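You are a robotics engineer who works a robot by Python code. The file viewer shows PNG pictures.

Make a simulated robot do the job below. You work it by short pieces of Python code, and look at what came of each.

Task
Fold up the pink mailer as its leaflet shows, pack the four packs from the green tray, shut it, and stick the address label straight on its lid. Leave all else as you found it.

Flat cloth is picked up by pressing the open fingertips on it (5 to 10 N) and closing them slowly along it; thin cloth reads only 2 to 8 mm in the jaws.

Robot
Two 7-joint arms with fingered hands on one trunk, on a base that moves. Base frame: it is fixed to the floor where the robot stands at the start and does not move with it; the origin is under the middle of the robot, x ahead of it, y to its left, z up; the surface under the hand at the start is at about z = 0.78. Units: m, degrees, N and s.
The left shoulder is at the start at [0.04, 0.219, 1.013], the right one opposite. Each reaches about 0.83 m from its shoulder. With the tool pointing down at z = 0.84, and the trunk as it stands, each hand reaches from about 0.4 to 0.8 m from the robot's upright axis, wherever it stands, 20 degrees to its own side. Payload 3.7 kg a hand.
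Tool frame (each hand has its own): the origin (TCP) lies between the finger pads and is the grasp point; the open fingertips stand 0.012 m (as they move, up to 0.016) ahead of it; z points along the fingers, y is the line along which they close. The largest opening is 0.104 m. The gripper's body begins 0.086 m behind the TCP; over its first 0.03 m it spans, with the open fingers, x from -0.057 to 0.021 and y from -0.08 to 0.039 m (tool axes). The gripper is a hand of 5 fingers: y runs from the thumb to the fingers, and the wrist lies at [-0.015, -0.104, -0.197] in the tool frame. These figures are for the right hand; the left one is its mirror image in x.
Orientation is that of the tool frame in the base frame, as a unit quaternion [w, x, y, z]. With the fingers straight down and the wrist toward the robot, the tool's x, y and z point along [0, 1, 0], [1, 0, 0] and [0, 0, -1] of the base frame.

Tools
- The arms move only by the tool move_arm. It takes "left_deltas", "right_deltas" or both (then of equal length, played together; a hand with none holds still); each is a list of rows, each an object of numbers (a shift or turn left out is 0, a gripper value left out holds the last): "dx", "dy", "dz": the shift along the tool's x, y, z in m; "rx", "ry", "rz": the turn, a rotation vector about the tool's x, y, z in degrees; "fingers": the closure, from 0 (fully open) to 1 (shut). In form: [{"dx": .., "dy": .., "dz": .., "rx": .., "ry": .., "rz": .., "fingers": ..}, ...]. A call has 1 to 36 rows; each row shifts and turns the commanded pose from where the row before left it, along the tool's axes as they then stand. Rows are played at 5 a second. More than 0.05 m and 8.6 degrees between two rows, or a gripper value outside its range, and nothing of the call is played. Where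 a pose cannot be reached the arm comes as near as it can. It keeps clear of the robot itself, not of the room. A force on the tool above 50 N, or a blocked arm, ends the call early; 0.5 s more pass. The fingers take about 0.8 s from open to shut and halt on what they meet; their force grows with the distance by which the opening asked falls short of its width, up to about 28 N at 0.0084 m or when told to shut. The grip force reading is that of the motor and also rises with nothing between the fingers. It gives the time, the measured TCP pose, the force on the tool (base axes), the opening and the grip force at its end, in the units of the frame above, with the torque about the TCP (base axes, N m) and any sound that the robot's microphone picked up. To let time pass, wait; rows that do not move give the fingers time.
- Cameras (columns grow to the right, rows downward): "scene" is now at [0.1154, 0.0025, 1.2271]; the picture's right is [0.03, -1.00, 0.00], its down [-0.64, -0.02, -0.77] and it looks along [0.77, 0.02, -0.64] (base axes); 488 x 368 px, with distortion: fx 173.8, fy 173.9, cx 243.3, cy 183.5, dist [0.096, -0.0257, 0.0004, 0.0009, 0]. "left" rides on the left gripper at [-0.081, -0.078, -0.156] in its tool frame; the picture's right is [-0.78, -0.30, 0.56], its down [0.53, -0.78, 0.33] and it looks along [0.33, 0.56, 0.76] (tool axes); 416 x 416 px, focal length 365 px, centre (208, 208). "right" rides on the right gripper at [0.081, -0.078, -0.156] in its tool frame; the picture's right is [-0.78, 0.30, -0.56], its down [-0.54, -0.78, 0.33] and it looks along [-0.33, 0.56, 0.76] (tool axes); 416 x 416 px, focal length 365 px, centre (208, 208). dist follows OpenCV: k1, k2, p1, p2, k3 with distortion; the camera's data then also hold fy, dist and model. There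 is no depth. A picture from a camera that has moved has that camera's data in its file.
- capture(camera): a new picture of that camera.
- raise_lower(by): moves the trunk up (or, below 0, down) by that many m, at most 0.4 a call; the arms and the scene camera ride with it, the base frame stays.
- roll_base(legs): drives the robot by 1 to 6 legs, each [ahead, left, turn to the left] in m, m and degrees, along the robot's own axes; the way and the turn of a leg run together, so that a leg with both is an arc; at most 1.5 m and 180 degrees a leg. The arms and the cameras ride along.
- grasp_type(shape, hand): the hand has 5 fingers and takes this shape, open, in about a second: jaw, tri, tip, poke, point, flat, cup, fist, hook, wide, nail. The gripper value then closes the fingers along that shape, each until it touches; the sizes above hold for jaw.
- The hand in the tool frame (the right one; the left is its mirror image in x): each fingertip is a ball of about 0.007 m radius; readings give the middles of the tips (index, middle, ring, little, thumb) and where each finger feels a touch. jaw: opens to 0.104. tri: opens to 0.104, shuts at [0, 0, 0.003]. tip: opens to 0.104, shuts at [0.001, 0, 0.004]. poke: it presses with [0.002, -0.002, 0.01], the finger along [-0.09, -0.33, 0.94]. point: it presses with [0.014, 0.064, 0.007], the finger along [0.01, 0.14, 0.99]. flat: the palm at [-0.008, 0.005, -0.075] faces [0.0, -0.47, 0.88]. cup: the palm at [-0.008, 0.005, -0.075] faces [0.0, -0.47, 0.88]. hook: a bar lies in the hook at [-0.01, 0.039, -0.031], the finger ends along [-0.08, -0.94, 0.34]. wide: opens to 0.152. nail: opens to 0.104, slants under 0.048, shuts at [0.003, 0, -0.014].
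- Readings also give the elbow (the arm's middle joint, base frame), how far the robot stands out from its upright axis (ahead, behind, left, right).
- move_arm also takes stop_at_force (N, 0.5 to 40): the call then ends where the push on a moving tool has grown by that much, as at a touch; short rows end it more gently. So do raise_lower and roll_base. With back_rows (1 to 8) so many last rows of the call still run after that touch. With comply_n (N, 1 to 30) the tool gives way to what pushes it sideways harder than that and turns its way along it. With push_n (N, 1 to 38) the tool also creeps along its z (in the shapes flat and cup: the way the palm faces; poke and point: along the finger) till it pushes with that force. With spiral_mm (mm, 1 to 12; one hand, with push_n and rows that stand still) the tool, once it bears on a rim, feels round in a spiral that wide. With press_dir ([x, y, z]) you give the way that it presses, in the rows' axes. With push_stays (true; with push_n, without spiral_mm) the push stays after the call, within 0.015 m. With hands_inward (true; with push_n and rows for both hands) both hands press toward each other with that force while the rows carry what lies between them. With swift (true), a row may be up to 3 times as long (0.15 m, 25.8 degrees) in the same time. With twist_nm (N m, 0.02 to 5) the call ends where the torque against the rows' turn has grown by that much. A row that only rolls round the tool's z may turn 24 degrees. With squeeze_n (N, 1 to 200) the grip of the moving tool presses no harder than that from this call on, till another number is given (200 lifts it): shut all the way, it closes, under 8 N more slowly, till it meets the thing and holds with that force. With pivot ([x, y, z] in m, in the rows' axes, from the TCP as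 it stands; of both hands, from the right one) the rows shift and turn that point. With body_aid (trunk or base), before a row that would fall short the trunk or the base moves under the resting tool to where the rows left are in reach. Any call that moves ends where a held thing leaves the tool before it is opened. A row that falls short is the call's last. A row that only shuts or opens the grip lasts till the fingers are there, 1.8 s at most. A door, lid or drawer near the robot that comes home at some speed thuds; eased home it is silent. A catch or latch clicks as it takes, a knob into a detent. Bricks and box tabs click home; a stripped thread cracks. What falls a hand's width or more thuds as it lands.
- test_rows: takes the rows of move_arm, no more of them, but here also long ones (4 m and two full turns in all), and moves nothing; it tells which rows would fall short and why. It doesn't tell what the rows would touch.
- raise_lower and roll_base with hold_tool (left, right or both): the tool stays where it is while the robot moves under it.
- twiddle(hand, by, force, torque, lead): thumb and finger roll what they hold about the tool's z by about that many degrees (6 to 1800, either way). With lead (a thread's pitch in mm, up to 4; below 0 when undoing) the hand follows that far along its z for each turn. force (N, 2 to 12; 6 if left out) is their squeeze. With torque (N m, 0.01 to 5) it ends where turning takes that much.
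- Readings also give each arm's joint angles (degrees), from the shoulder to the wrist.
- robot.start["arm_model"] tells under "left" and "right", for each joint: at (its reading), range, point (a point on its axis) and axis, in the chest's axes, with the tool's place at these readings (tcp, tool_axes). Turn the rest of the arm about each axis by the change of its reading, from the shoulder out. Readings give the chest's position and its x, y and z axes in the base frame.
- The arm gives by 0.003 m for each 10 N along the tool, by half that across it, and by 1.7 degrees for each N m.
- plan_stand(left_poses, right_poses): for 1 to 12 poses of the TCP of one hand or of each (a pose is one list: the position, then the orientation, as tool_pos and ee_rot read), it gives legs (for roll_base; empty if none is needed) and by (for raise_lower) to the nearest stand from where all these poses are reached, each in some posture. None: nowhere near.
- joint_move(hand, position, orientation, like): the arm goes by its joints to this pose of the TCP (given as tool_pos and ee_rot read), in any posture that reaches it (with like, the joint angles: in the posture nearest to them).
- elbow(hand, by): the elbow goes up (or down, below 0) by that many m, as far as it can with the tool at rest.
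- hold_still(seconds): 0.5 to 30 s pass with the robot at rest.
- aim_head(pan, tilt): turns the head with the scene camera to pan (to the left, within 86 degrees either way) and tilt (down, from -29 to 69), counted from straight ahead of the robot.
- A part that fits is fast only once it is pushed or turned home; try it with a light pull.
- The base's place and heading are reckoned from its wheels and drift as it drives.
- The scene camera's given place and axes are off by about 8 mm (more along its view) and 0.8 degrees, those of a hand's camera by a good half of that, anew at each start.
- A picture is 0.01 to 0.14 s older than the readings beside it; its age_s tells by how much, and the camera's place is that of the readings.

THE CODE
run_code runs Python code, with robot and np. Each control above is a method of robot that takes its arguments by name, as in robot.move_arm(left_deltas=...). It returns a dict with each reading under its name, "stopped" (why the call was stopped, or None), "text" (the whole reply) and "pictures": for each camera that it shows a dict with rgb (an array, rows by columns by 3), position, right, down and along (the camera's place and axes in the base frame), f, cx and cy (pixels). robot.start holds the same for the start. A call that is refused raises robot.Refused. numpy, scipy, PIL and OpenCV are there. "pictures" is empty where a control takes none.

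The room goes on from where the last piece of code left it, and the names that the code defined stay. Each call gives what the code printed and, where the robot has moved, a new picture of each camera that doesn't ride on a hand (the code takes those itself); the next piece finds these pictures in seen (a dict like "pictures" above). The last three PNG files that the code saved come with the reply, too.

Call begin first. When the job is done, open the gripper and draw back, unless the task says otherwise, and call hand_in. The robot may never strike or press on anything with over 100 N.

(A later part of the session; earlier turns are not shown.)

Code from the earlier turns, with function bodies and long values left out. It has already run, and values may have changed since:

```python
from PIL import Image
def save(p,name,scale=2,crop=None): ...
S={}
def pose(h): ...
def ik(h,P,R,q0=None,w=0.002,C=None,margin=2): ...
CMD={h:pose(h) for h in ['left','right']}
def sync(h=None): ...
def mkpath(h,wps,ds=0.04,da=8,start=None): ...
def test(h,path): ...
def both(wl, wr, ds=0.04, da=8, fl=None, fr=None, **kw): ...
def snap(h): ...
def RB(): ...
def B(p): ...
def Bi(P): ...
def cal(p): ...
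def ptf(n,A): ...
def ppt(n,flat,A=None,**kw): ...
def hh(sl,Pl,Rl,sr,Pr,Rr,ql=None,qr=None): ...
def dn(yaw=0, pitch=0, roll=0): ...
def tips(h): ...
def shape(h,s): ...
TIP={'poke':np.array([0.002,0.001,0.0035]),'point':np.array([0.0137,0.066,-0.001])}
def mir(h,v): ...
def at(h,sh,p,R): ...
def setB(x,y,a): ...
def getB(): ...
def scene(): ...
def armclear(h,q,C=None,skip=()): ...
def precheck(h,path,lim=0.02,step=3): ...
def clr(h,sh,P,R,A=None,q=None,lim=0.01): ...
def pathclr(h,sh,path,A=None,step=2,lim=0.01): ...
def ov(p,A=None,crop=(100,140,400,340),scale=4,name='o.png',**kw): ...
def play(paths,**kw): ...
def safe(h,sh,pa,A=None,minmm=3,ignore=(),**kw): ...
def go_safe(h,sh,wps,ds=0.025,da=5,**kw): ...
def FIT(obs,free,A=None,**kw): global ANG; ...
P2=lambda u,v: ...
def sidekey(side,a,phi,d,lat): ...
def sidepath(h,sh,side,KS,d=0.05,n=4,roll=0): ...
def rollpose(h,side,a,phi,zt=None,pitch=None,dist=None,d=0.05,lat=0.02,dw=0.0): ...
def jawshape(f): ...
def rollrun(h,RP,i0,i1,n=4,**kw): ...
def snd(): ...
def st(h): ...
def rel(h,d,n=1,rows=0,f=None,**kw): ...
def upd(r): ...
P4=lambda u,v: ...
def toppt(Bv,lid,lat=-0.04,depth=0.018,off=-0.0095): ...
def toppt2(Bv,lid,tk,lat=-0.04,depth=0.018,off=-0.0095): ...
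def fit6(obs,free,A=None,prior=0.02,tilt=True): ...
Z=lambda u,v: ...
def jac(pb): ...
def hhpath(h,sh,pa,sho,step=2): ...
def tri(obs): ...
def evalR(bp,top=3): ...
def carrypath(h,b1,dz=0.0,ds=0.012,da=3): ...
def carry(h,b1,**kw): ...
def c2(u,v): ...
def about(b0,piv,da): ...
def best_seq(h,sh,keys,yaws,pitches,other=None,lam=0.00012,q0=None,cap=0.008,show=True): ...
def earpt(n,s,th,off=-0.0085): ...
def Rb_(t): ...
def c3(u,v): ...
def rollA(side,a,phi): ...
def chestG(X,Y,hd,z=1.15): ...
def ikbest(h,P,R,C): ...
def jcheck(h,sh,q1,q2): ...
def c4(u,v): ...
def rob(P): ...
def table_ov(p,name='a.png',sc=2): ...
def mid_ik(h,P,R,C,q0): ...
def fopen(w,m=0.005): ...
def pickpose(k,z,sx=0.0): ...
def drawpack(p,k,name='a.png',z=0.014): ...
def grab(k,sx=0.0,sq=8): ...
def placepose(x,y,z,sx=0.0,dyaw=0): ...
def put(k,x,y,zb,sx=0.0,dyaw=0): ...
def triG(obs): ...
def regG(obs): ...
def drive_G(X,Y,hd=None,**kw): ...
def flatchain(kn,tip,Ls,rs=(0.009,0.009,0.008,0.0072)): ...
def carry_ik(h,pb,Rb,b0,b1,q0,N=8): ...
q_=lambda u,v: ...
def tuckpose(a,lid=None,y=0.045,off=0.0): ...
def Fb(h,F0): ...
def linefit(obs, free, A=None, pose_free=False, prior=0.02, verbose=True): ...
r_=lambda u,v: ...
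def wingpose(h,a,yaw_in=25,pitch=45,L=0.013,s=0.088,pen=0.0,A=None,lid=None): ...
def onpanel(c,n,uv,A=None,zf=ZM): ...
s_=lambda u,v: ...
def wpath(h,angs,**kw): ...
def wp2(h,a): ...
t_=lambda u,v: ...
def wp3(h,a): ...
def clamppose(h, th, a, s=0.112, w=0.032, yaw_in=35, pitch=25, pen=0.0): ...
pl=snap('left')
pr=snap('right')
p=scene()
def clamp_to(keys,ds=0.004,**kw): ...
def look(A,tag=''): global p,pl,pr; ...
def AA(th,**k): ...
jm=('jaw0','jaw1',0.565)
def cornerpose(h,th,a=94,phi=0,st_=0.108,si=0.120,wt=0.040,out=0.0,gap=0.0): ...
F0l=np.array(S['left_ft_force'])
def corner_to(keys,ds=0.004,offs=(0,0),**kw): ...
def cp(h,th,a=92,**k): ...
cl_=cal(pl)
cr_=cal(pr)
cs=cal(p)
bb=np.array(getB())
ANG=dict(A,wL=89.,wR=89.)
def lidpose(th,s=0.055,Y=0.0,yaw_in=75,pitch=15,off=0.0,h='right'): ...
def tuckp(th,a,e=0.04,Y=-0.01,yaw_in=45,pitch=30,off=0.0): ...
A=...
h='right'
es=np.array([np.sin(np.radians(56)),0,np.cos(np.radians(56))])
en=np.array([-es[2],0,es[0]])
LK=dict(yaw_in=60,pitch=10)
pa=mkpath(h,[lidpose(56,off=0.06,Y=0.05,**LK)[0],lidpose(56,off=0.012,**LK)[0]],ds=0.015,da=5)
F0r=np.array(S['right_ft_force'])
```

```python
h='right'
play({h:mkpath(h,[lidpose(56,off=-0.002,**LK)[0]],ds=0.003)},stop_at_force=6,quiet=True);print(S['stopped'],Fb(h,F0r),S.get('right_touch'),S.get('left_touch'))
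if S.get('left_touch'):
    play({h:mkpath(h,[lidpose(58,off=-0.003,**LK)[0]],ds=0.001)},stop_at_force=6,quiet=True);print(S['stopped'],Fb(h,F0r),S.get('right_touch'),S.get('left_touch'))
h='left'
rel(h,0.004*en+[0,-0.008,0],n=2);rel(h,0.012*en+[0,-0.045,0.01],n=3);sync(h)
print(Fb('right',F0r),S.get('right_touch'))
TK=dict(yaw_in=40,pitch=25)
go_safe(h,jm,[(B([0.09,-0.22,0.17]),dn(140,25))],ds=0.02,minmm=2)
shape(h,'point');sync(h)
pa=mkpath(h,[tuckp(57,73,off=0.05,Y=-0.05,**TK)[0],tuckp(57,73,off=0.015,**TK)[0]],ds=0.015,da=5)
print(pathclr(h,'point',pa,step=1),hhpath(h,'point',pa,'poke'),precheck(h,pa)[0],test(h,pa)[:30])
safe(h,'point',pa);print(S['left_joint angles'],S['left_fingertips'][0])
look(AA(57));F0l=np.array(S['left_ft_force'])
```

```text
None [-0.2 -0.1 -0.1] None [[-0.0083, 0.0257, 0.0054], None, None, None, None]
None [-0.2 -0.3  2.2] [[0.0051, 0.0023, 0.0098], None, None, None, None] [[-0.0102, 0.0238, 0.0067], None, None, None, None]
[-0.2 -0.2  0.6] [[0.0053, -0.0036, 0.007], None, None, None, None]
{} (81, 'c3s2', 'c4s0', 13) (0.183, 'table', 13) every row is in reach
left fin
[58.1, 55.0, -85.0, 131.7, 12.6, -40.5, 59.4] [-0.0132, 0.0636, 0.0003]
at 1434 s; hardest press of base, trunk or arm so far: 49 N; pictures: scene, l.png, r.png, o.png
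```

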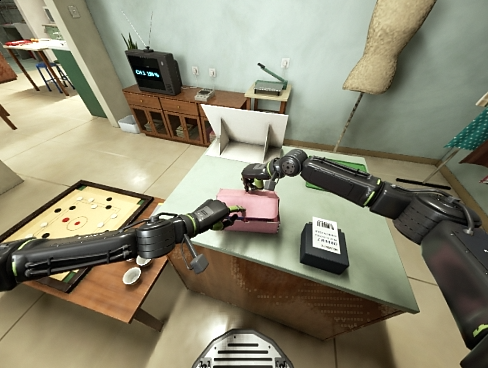

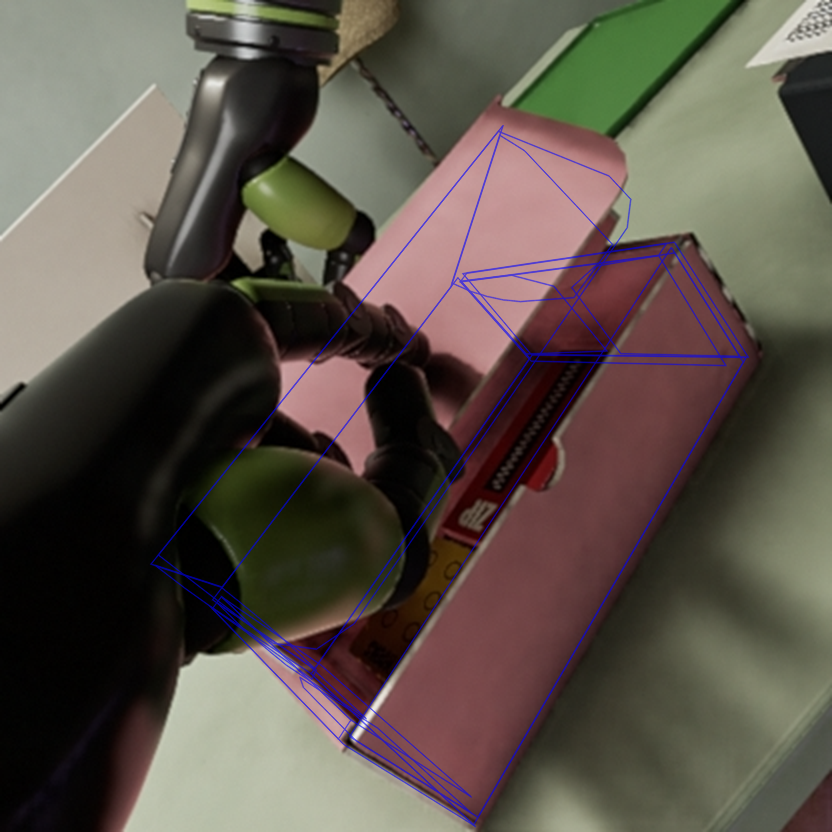

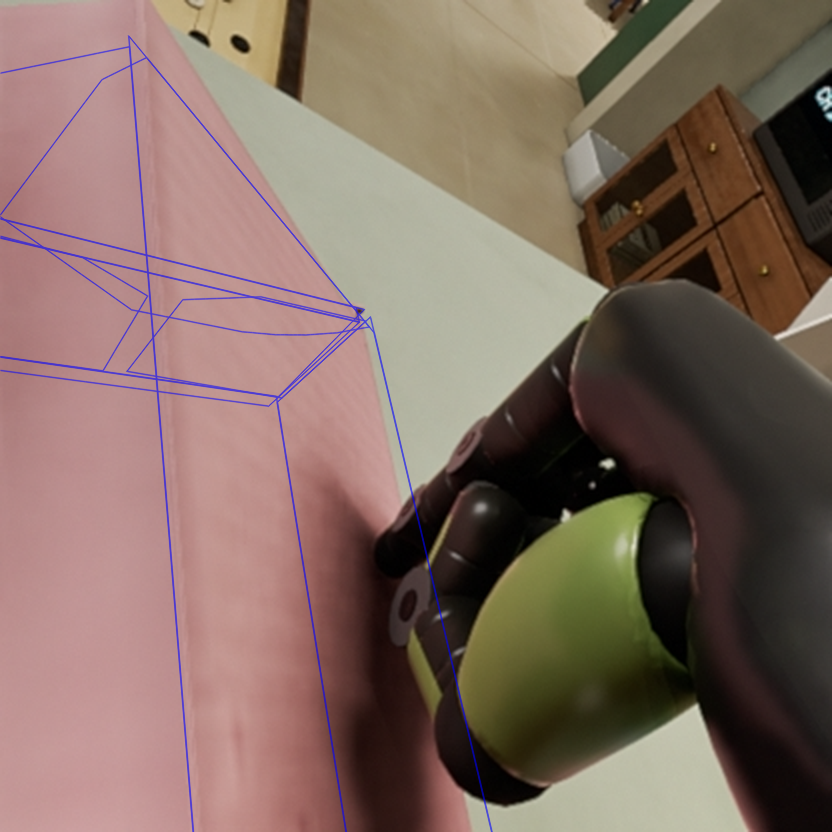

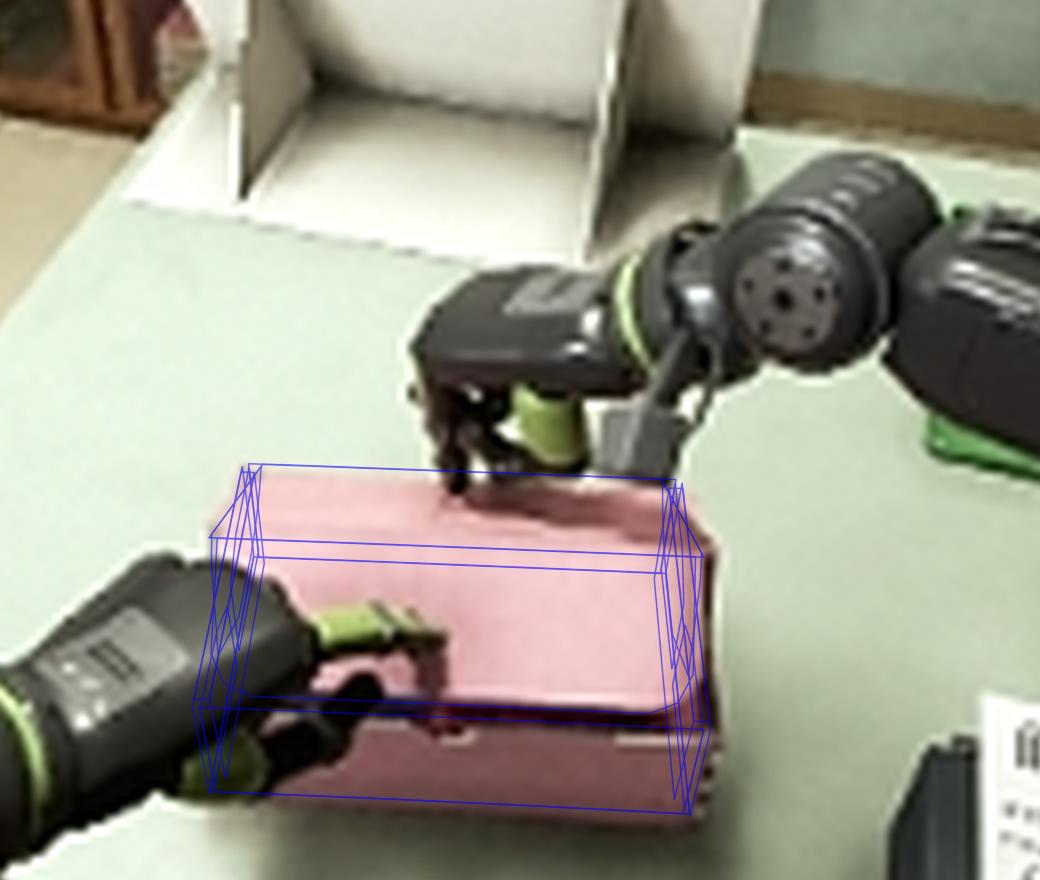

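```python
cl_=cal(pl);cr_=cal(pr);cs=cal(p);bb=np.array(getB())
A=linefit([(cl_,'F',(0.1455,-0.112),None,r_(352,741)),(cl_,'F',(0.1455,0.112),None,r_(688,239)),(cl_,'F',(0.074,0.112),None,r_(757,352)),(cl_,'F',(0.074,-0.112),None,r_(479,824)),(cl_,'lid',(-0.2895,0.1045),None,r_(499,100)),(cl_,'tuck',(-0.355,-0.083),(-0.355,0.083),[r_(590,232),r_(470,392)]),(cl_,'tuck',(-0.2895,-0.1,0),(-0.2895,0.1,0),[r_(365,262)]),
 (cr_,'lid',(-0.1455,-0.1045),None,r_(360,314)),(cr_,'lid',(-0.2895,-0.1,0),(-0.2895,0.1,0),[r_(150,150),r_(185,760)]),(cr_,'lid',(-0.1455,-0.1,0),(-0.1455,0.1,0),[r_(400,500),r_(470,828)]),
 (cs,'F',(0.1455,0.112),None,t_(708,742)),(cs,'F',(0.074,0.112),None,t_(694,822)),(cs,'lid',(-0.2895,-0.1045),None,t_(209,524)),(cs,'lid',(-0.2895,0.1045),None,t_(712,550))],['lid','tuck','F'],AA(53),pose_free=True)
print(bb, A['lid']+A['B']-90);ANG=A
T=Bi(tips('right'));Rl,tl=ptf('lid',A);print(((T[0]-tl)@Rl).round(4))
T=Bi(tips('left'));Rl,tl=ptf('tuck',A);print(((T[0]-tl)@Rl).round(4))
ov(pl,crop=None,scale=2,name='l.png')
for th in (58,60,61,62,63,64,66):
    print(th,[(a,ppt('tuck',[-0.355,0,0.0],AA(th,tuck=a))[[0,2]].round(4).tolist()) for a in (90,98,102,106)])
print(ppt('F',[0.1455,0,0.003]))
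```

```text
pose [-0.1502, -0.0318, 192.5538] {'lid': 56.0, 'tuck': 64.8, 'F': 91.3} res [ 1.8 -0.5 -0.4  2.5  3.8  4.6  5.2  0.7  1.   2.   0.9 -0.8 -0.8  0.5
 10.8 -0.2  3.  -0.  -0.  -0.4  0.6 -2.   2.9 -0.1  1.1 -0.6  1.1]
[-1.42240653e-01 -2.80706842e-02  1.93516685e+02] 53.35661066448614
[-0.192  -0.0036 -0.0053]
[-0.3323 -0.0105 -0.0056]
58 [(90, [0.0808, 0.0945]), (98, [0.0728, 0.09]), (102, [0.0686, 0.0882]), (106, [0.0643, 0.0867])]
60 [(90, [0.0815, 0.0889]), (98, [0.0733, 0.0848]), (102, [0.0691, 0.0831]), (106, [0.0647, 0.0817])]
61 [(90, [0.0817, 0.0862]), (98, [0.0735, 0.0821]), (102, [0.0692, 0.0805]), (106, [0.0648, 0.0793])]
62 [(90, [0.0819, 0.0834]), (98, [0.0737, 0.0795]), (102, [0.0693, 0.078]), (106, [0.0649, 0.0768])]
63 [(90, [0.0821, 0.0806]), (98, [0.0737, 0.0769]), (102, [0.0694, 0.0754]), (106, [0.065, 0.0743])]
64 [(90, [0.0822, 0.0778]), (98, [0.0738, 0.0742]), (102, [0.0694, 0.0729]), (106, [0.065, 0.0718])]
66 [(90, [0.0823, 0.0723]), (98, [0.0737, 0.0689]), (102, [0.0693, 0.0677]), (106, [0.0648, 0.0668])]
[0.07091522 0.         0.07294917]
at 1434 s; hardest press of base, trunk or arm so far: 49 N; pictures: l.png
```

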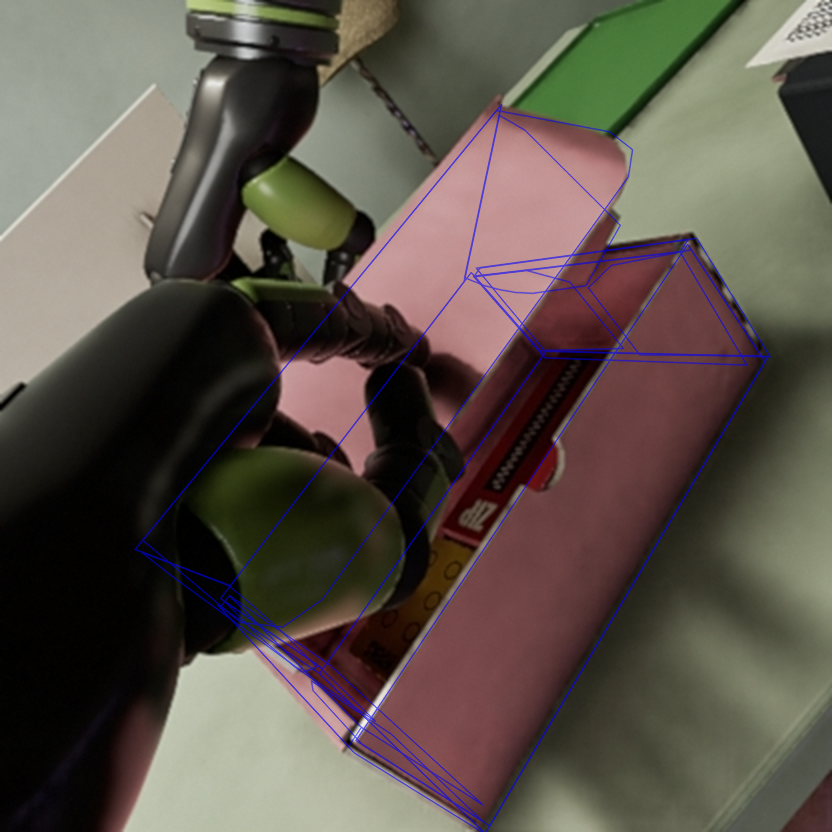

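```python
obs=[(cl_,'F',(0.1455,-0.112),None,r_(352,741)),(cl_,'F',(0.1455,0.112),None,r_(688,239)),(cl_,'F',(0.074,0.112),None,r_(757,352)),(cl_,'F',(0.074,-0.112),None,r_(479,824)),(cl_,'lid',(-0.2895,0.1045),None,r_(499,100)),(cl_,'tuck',(-0.355,-0.083),(-0.355,0.083),[r_(590,232),r_(470,392)]),(cl_,'tuck',(-0.2895,-0.1,0),(-0.2895,0.1,0),[r_(400,212)]),(cl_,'wL',(-0.2625,0.167),None,r_(618,214)),
 (cr_,'lid',(-0.1455,-0.1045),None,r_(360,314)),(cr_,'lid',(-0.2895,-0.1,0),(-0.2895,0.1,0),[r_(150,150),r_(185,760)]),(cr_,'lid',(-0.1455,-0.1,0),(-0.1455,0.1,0),[r_(400,500),r_(470,828)]),
 (cs,'F',(0.1455,0.112),None,t_(708,742)),(cs,'F',(0.074,0.112),None,t_(694,822)),(cs,'lid',(-0.2895,-0.1045),None,t_(209,524)),(cs,'lid',(-0.2895,0.1045),None,t_(712,550))]
for free_ in (['lid','B'],['lid','B','F'],['lid','B','F','tuck']):
    A=linefit(obs,free_,dict(ANG,tuck=71,F=89,B=88),pose_free=True);print('theta',A['lid']+A['B']-90)
    T=Bi(tips('right'));Rl,tl=ptf('lid',A);print(((T[0]-tl)@Rl).round(4));T=Bi(tips('left'));Rl,tl=ptf('tuck',A);print(((T[0]-tl)@Rl).round(4))
```

```text
pose [-0.147, -0.0307, 192.5473] {'lid': 50.5, 'B': 91.8} res [ 1.1 -0.4 -1.1  2.8  0.2  4.8  2.1 -1.4 -0.3 -0.2 -1.  -2.8 -0.7  0.9
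  3.1 -2.   9.9  0.7  4.3 -2.5 -3.  -0.7  0.3 -2.3  1.2 -0.5  0.5 -0.6
  0.5]
theta 52.287278000456695
[-0.1904 -0.0032 -0.0058]
[-0.3322 -0.0102 -0.0072]
pose [-0.1466, -0.0307, 192.5354] {'lid': 50.2, 'B': 92.1, 'F': 88.4} res [ 1.4 -0.2 -0.6  2.7 -0.1  4.8  1.9 -1.8 -0.3 -0.2 -1.  -2.9 -0.7  0.9
  3.1 -1.9 10.   0.8  4.3 -2.4 -3.  -0.6  0.5 -2.3  1.  -0.5  0.5 -0.5
  0.5]
theta 52.2944810290206
[-0.1904 -0.0033 -0.0058]
[-0.3322 -0.0102 -0.0073]
pose [-0.1464, -0.0307, 192.4158] {'lid': 51.1, 'B': 91.6, 'F': 88.3, 'tuck': 66.7} res [ 1.1 -0.3 -0.5  2.8 -0.1  4.8  1.5 -2.   0.5  0.7  0.8 -0.7 -1.9  1.2
  4.1 -0.8 10.5  0.2  2.7 -1.5 -2.1 -0.7  0.6 -2.4  1.1 -0.4  0.7 -0.6
  1. ]
theta 52.75717088569411
[-0.1909 -0.0035 -0.0057]
[-0.3323 -0.0101 -0.0052]
at 1434 s; hardest press of base, trunk or arm so far: 49 N; pictures: none, as the robot has not moved
```

```python
setB(-0.1475,-0.031,192.5);ANG.update(B=90.5,F=89.,tuck=70.,lid=52.0)
T=Bi(tips('right'));Rl,tl=ptf('lid',ANG);print(((T[0]-tl)@Rl).round(4));T=Bi(tips('left'));Rl,tl=ptf('tuck',ANG);print(((T[0]-tl)@Rl).round(4))
def lidp2(th,off=-0.003): return lidpose(th,s=0.046,Y=-0.003,off=off,**LK)[0]
print(((lidp2(52.5)[0]-CMD['right'][0])@RB()).round(4))
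def tk_to(keys,ds=0.003,**kw):
    wl=[tuckp(th,a,e=0.042,**TK)[0] for th,a in keys];wr=[lidp2(th) for th,a in keys]
    both(wl,wr,ds=ds,da=2,quiet=True,**kw)
    for h,F in (('left',F0l),('right',F0r)):
        t=S.get(h+'_touch') or [None]*5
        print(h,S['stopped'],Fb(h,F),Bi(tips(h))[0].round(4).tolist(),[x is not None for x in t],snd())
tk_to([(53,72),(54,80),(55,88)],stop_at_force=7)
tk_to([(56,95),(57,101)],stop_at_force=7)
look(AA(57,tuck=100))
```

```text
[-0.1912 -0.0035 -0.0053]
[-0.3327 -0.0103 -0.0074]
[-0.0009 -0.0007 -0.0014]
left None [2.2 0.6 1.3] [0.0776, -0.0089, 0.1292] [True, False, False, False, False] []
right None [0.  0.6 1.6] [-0.0406, -0.0049, 0.1032] [True, False, False, False, False] []
left None [ 3.7 -1.6  2.2] [0.073, -0.0089, 0.1178] [True, False, False, False, False] []
right None [-0.3  0.3  0.3] [-0.0398, -0.0048, 0.1024] [True, False, False, False, False] []
at 1438 s; hardest press of base, trunk or arm so far: 49 N; pictures: scene, l.png, r.png, o.png
```

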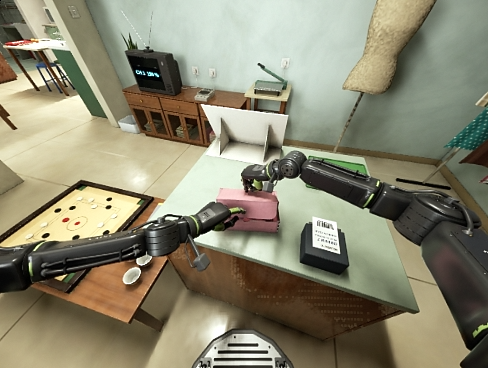

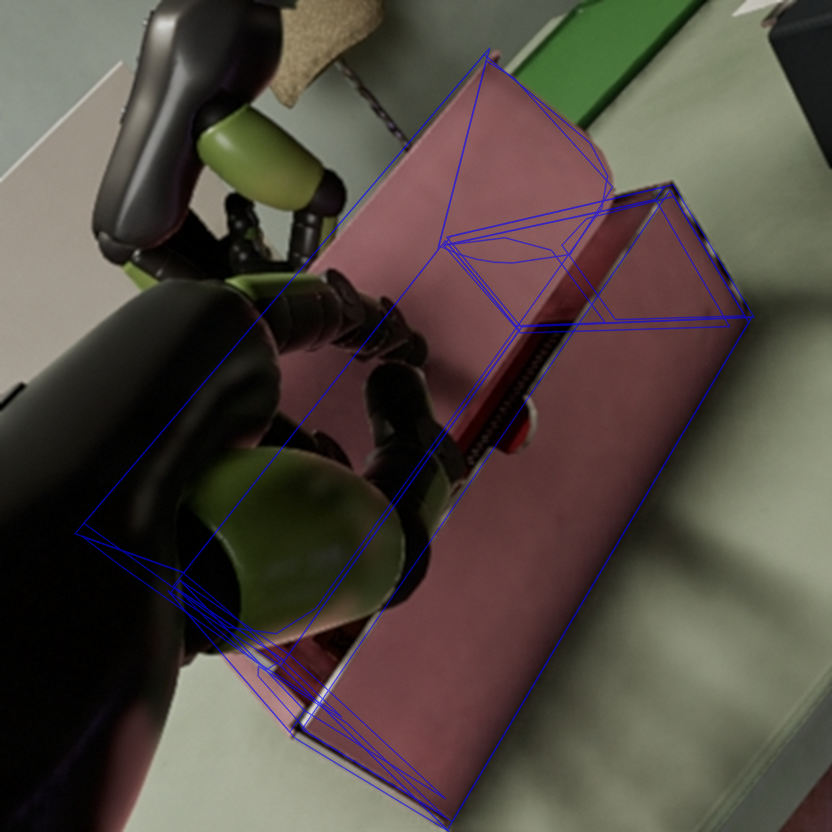

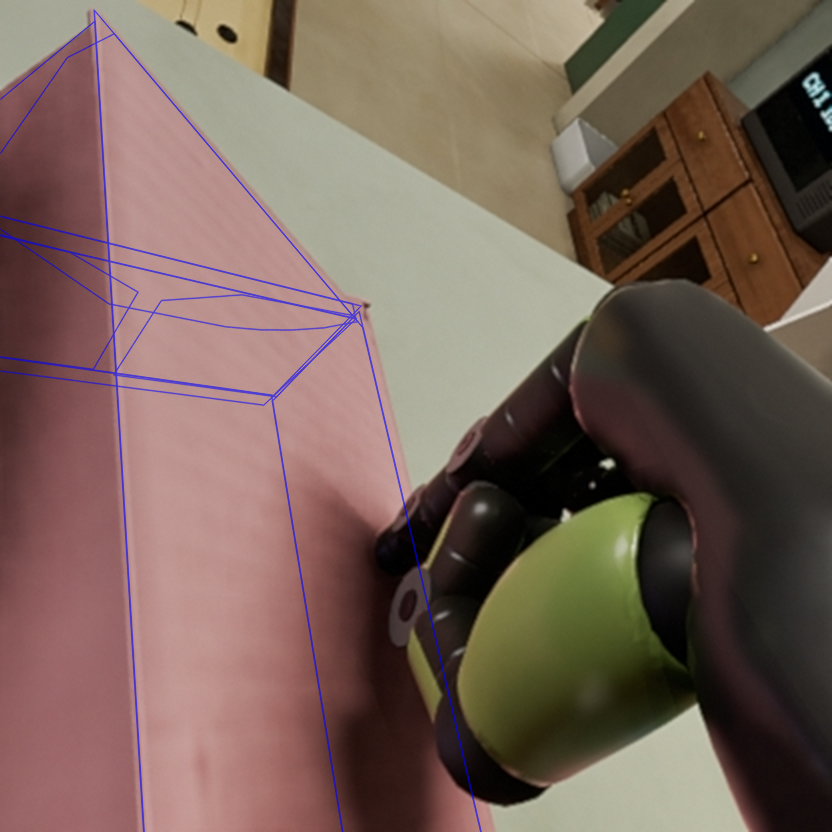

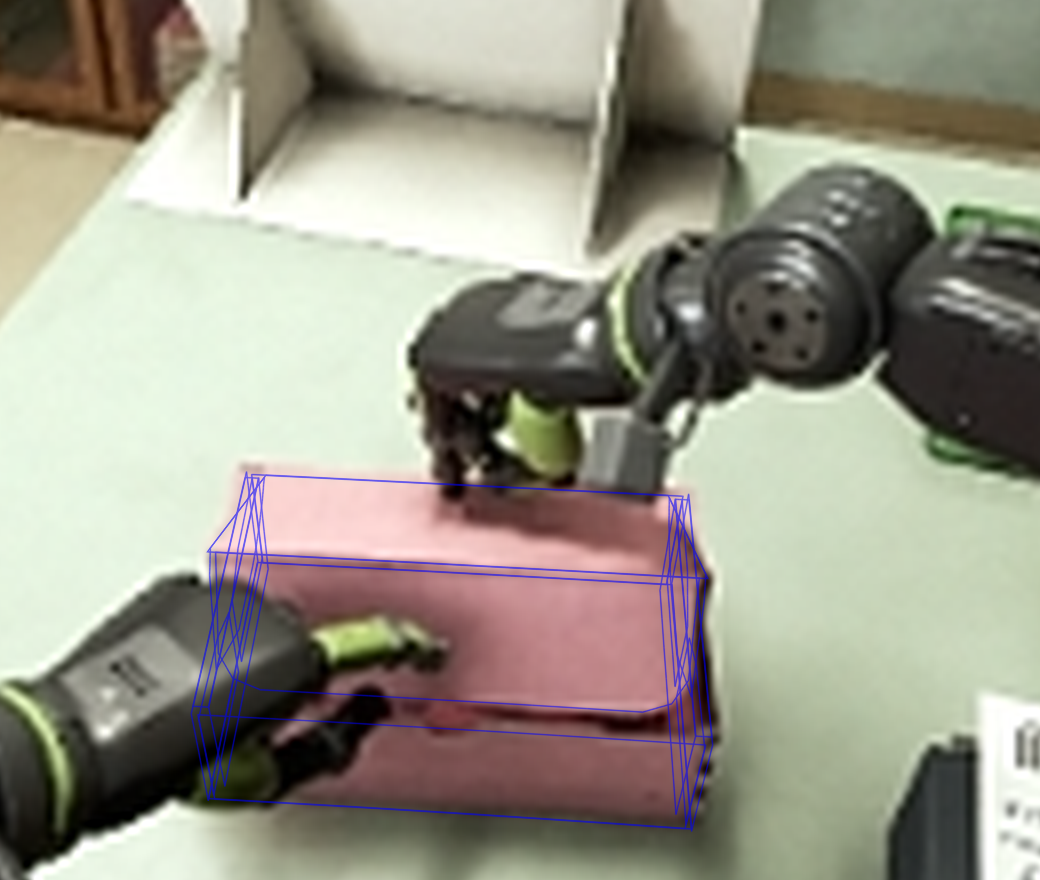

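```python
cl_=cal(pl);cr_=cal(pr);cs=cal(p);bb=np.array(getB())
obs=[(cl_,'F',(0.1455,-0.112),None,r_(299,727)),(cl_,'F',(0.1455,0.112),None,r_(668,187)),(cl_,'F',(0.074,0.112),None,r_(747,316)),(cl_,'F',(0.074,-0.112),None,r_(449,824)),(cl_,'lid',(-0.2895,0.1045),None,r_(497,56)),(cl_,'tuck',(-0.355,-0.083,0),(-0.355,0.083,0),[r_(590,243),r_(460,430)]),
 (cr_,'lid',(-0.1455,-0.1045),None,r_(364,307)),(cr_,'lid',(-0.2895,-0.1,0),(-0.2895,0.1,0),[r_(102,150),r_(143,760)]),(cr_,'lid',(-0.1455,-0.1,0),(-0.1455,0.1,0),[r_(412,490),r_(494,828)]),
 (cs,'F',(0.1455,0.112),None,t_(710,734)),(cs,'F',(0.074,0.112),None,t_(692,818)),(cs,'lid',(-0.2895,-0.1045),None,t_(207,552)),(cs,'lid',(-0.2895,0.1045),None,t_(706,580)),(cs,'tuck',(-0.355,-0.083,0),(-0.355,0.083,0),[t_(480,706),t_(640,714)])]
A=linefit(obs,['lid','B','tuck'],AA(57,tuck=98),pose_free=True);print('theta',A['lid']+A['B']-90,bb)
print(ppt('tuck',[-0.355,0,0.0],A),ppt('F',[0.1455,0,0.003],A))
T=Bi(tips('right'));Rl,tl=ptf('lid',A);print(((T[0]-tl)@Rl).round(4));T=Bi(tips('left'));Rl,tl=ptf('tuck',A);print(((T[0]-tl)@Rl).round(4))
Image.fromarray(pl['rgb'][10:230,200:400]).resize((1000,1100),Image.BICUBIC).save('z.png')
```

```text
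pose [-0.1467, -0.0308, 192.808] {'lid': 60.0, 'B': 88.8, 'tuck': 98.3} res [ 1.5  0.1 -0.6  1.4 -0.8  2.8  1.6 -2.2 -1.3  1.   1.   1.6  1.6 10.2
 -0.3 -0.3 -0.5 -0.1 -1.1  1.9 -1.7  1.9  0.4  1.5  0.1  0.6 -0.5 -0.7]
theta 58.87527507640209 [-1.475e-01 -3.100e-02  1.925e+02]
[0.07456806 0.         0.08760835] [0.07374808 0.         0.07301529]
[-0.1921 -0.0043 -0.0049]
[-0.326  -0.01   -0.0117]
at 1438 s; hardest press of base, trunk or arm so far: 49 N; pictures: z.png
```

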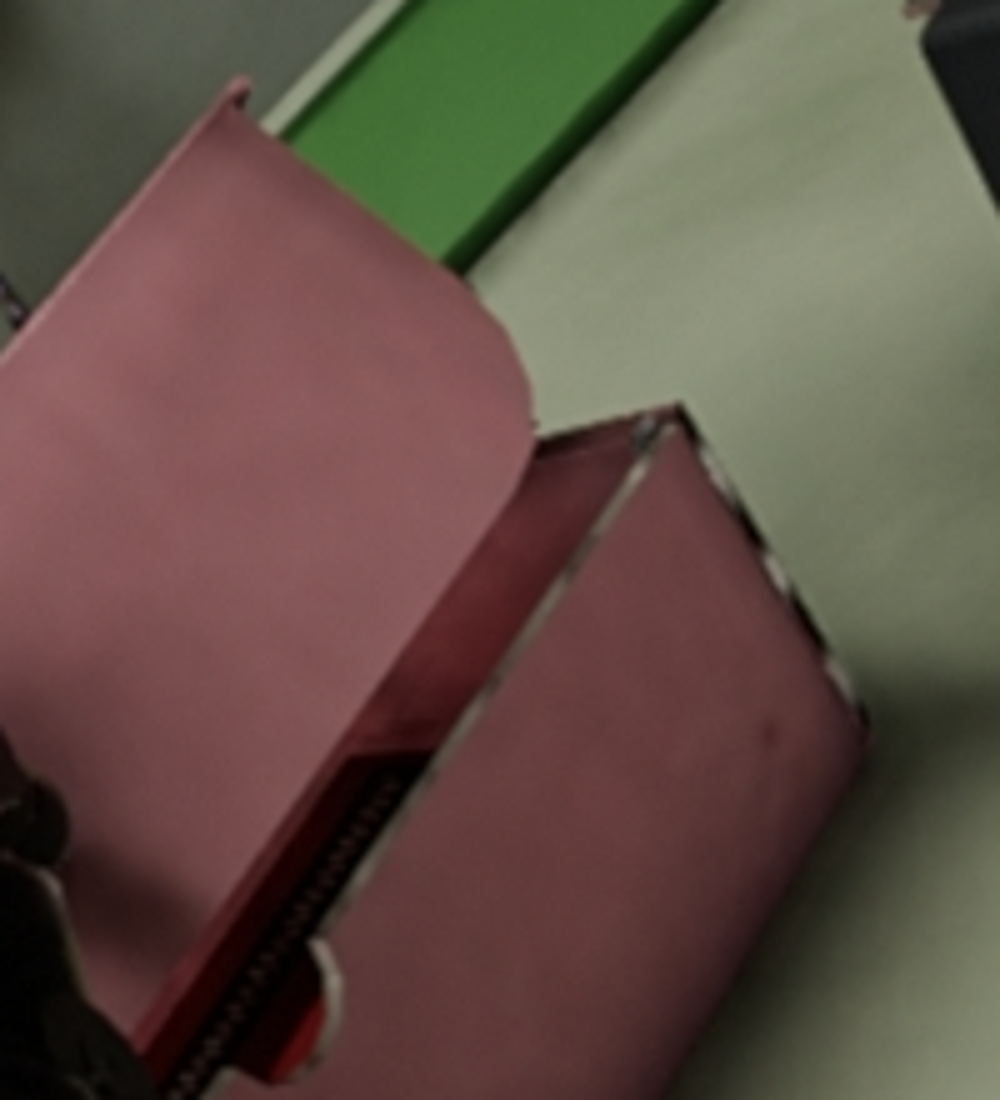

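```python
ANG=A;H=np.array([-0.075,0.073])
def hinge_move(dl,drl,dr_,drr=0.0,n=None,**kw):
    wl=[];wr=[];n=n or max(2,int(max(abs(dl),abs(dr_))/1.0))
    out={}
    for h,sh,da,dd in (('left','point',dl,drl),('right','poke',dr_,drr)):
        P,R=CMD[h];t=Bi(P+R@mir(h,TIP[sh]));v=t[[0,2]]-H;r=np.linalg.norm(v);a=np.arctan2(v[0],v[1]);pa=[]
        for i in range(n):
            k=(i+1)/n;r2=r+dd*k;a2=a+np.radians(da)*k;t2=np.array([H[0]+r2*np.sin(a2),t[1],H[1]+r2*np.cos(a2)]);pa.append((P+RB()@(t2-t),R))
        out[h]=pa
    play(out,quiet=True,**kw)
    for h,F in (('left',F0l),('right',F0r)):
        t=S.get(h+'_touch') or [None]*5
        print(h,S['stopped'],Fb(h,F),Bi(tips(h))[0].round(4).tolist(),[x is not None for x in t],snd())
hinge_move(2.0,-0.005,2.0,stop_at_force=7)
hinge_move(2.5,-0.0005,2.5,stop_at_force=7)
look(dict(ANG,lid=ANG['lid']+3.5,tuck=103));print(Fb('left',F0l),Fb('right',F0r))
```

```text
left None [4.8 0.3 0.9] [0.0717, -0.0103, 0.1103] [True, False, False, False, False] []
right None [-0.5 -0.5  1.3] [-0.0369, -0.0046, 0.1028] [True, False, False, False, False] []
left None [ 3.4 -0.6  0.2] [0.0701, -0.0103, 0.1029] [True, False, False, False, False] []
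right None [-2.1  0.6  3.1] [-0.0372, -0.0042, 0.1004] [True, False, False, False, False] []
[ 3.6 -1.  -0.6] [-0.7  0.3  2.1]
at 1440 s; hardest press of base, trunk or arm so far: 49 N; pictures: scene, l.png, r.png, o.png
```

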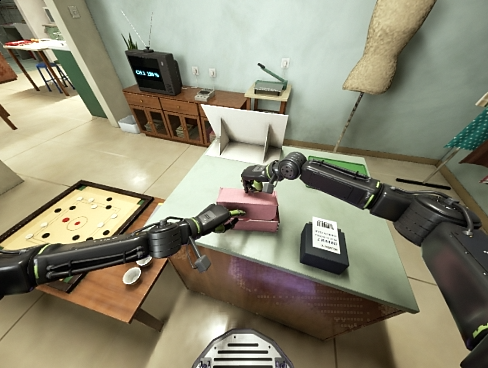

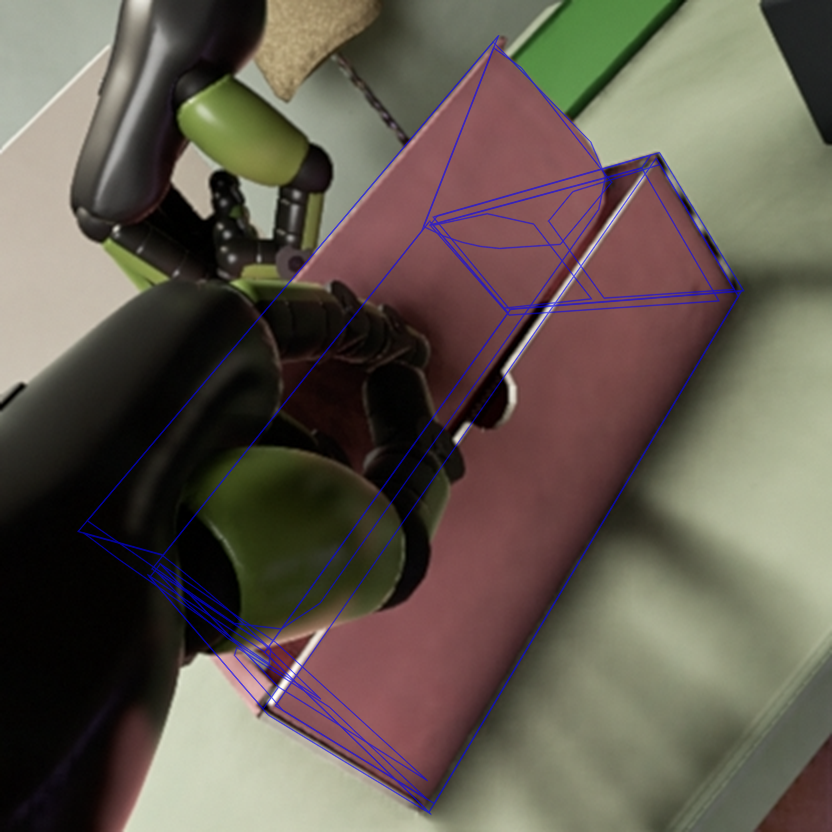

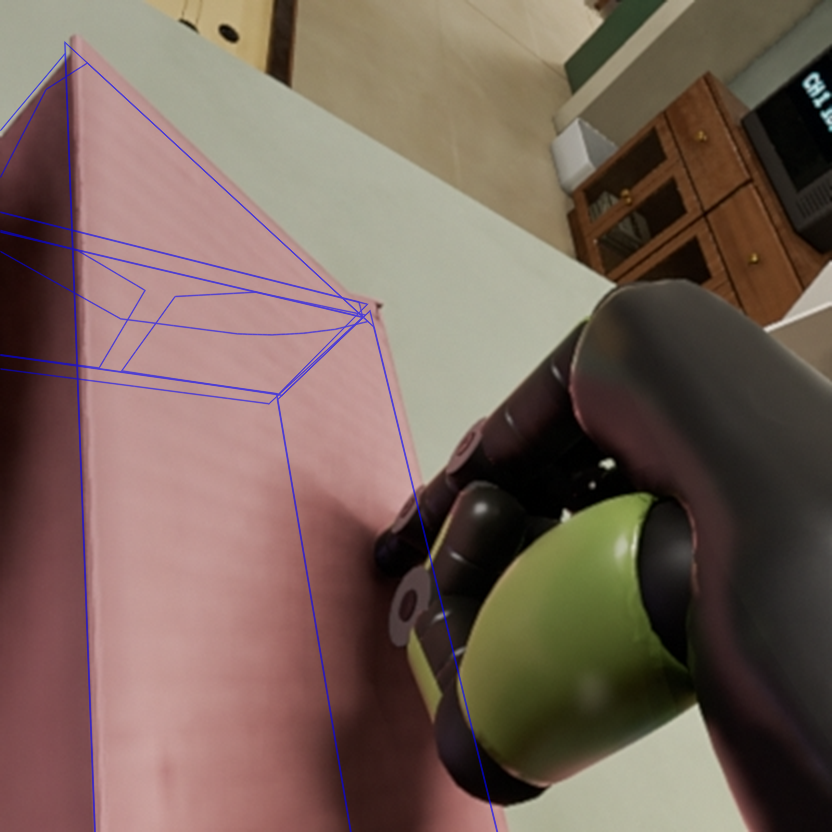

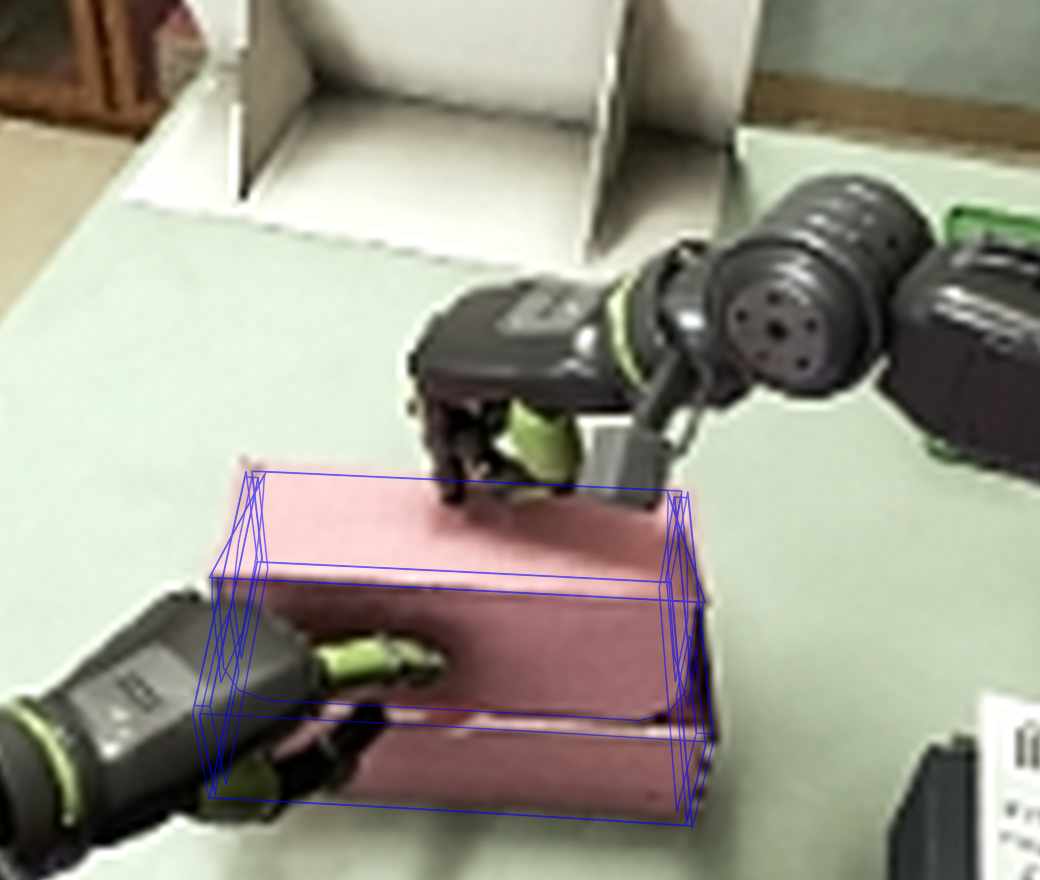

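```python
hinge_move(3.0,-0.0008,3.0,n=4,stop_at_force=5)
pl=snap('left');print(Fb('left',F0l),Fb('right',F0r))
Image.fromarray(pl['rgb'][10:250,200:400]).resize((900,1080),Image.BICUBIC).save('z.png')
Image.fromarray(pl['rgb'][290:400,90:200]).resize((880,880),Image.BICUBIC).save('z2.png')
p=scene();save(p,'o.png',10,(205,180,290,240))
```

```text
left None [ 3.7 -0.4  0.3] [0.0695, -0.0097, 0.0988] [True, False, False, False, False] []
right None [-2.1 -1.   2.5] [-0.0357, -0.0045, 0.0977] [True, False, False, False, False] []
[2.8 0.  0. ] [-1.  -0.4  3.1]
at 1442 s; hardest press of base, trunk or arm so far: 49 N; pictures: scene, z.png, z2.png, o.png
```

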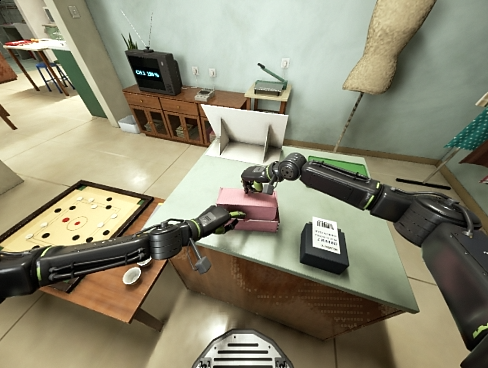

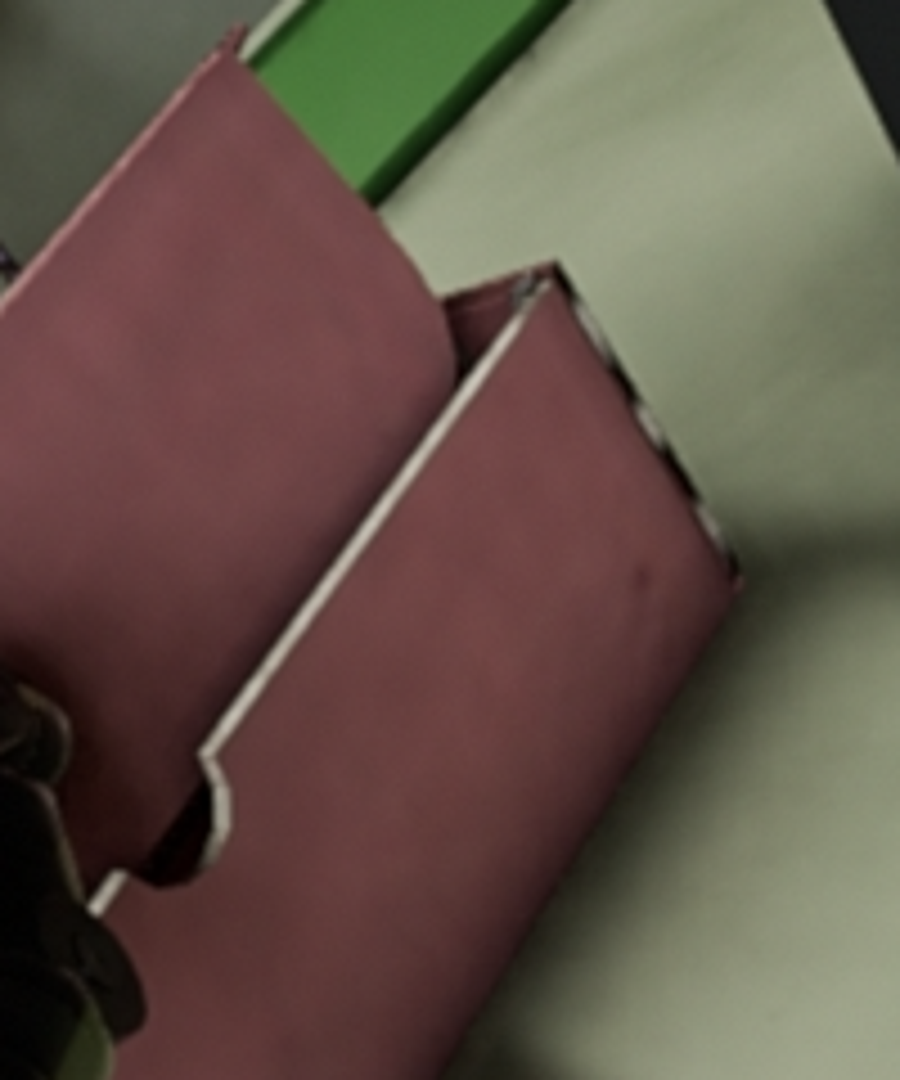

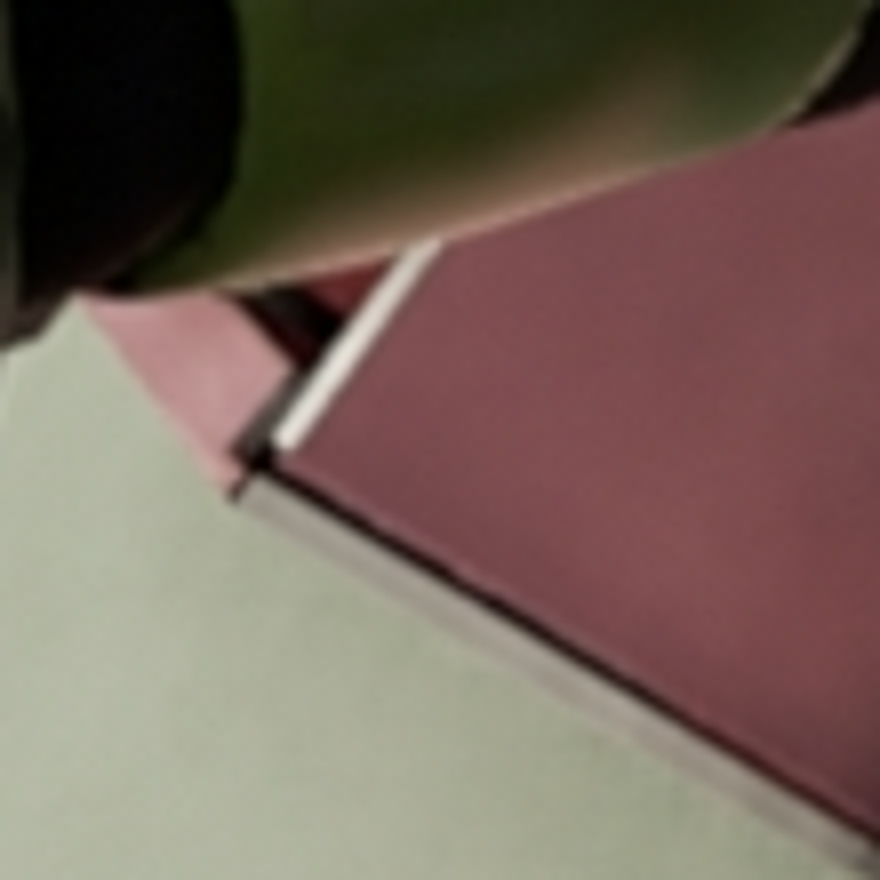

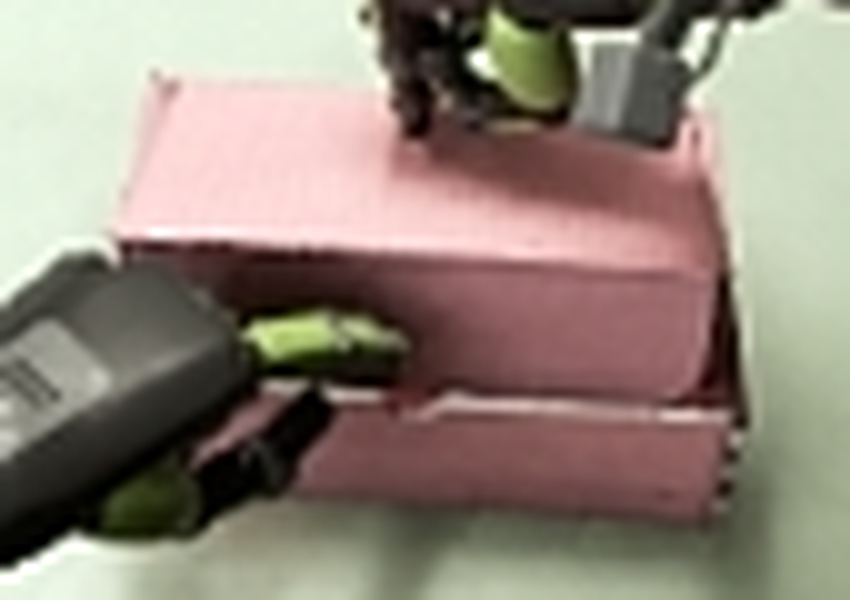

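```python
hinge_move(3.5,0.0,4.5,n=5,stop_at_force=5)
rel('left',[0.012,0,0.003],n=4);print(Fb('left',F0l),Fb('right',F0r),S.get('left_touch'))
rel('left',[0.025,-0.02,0.015],n=2);sync('left')
pl=snap('left');print(Fb('left',F0l),Fb('right',F0r));save(pl,'l.png',2)
p=scene();save(p,'o.png',10,(205,180,290,240))
```

```text
left None [ 3.5 -0.1 -0.1] [0.0724, -0.0091, 0.0871] [True, False, False, False, False] []
right None [-1.8  0.4  3.6] [-0.0338, -0.005, 0.0955] [True, False, False, False, False] []
[0.9 0.6 0.1] [-1.5 -0.7  4.1] None
[ 1.1  0.1 -0.8] [-0.3  0.2  4. ]
at 1446 s; hardest press of base, trunk or arm so far: 49 N; pictures: scene, l.png, o.png
```

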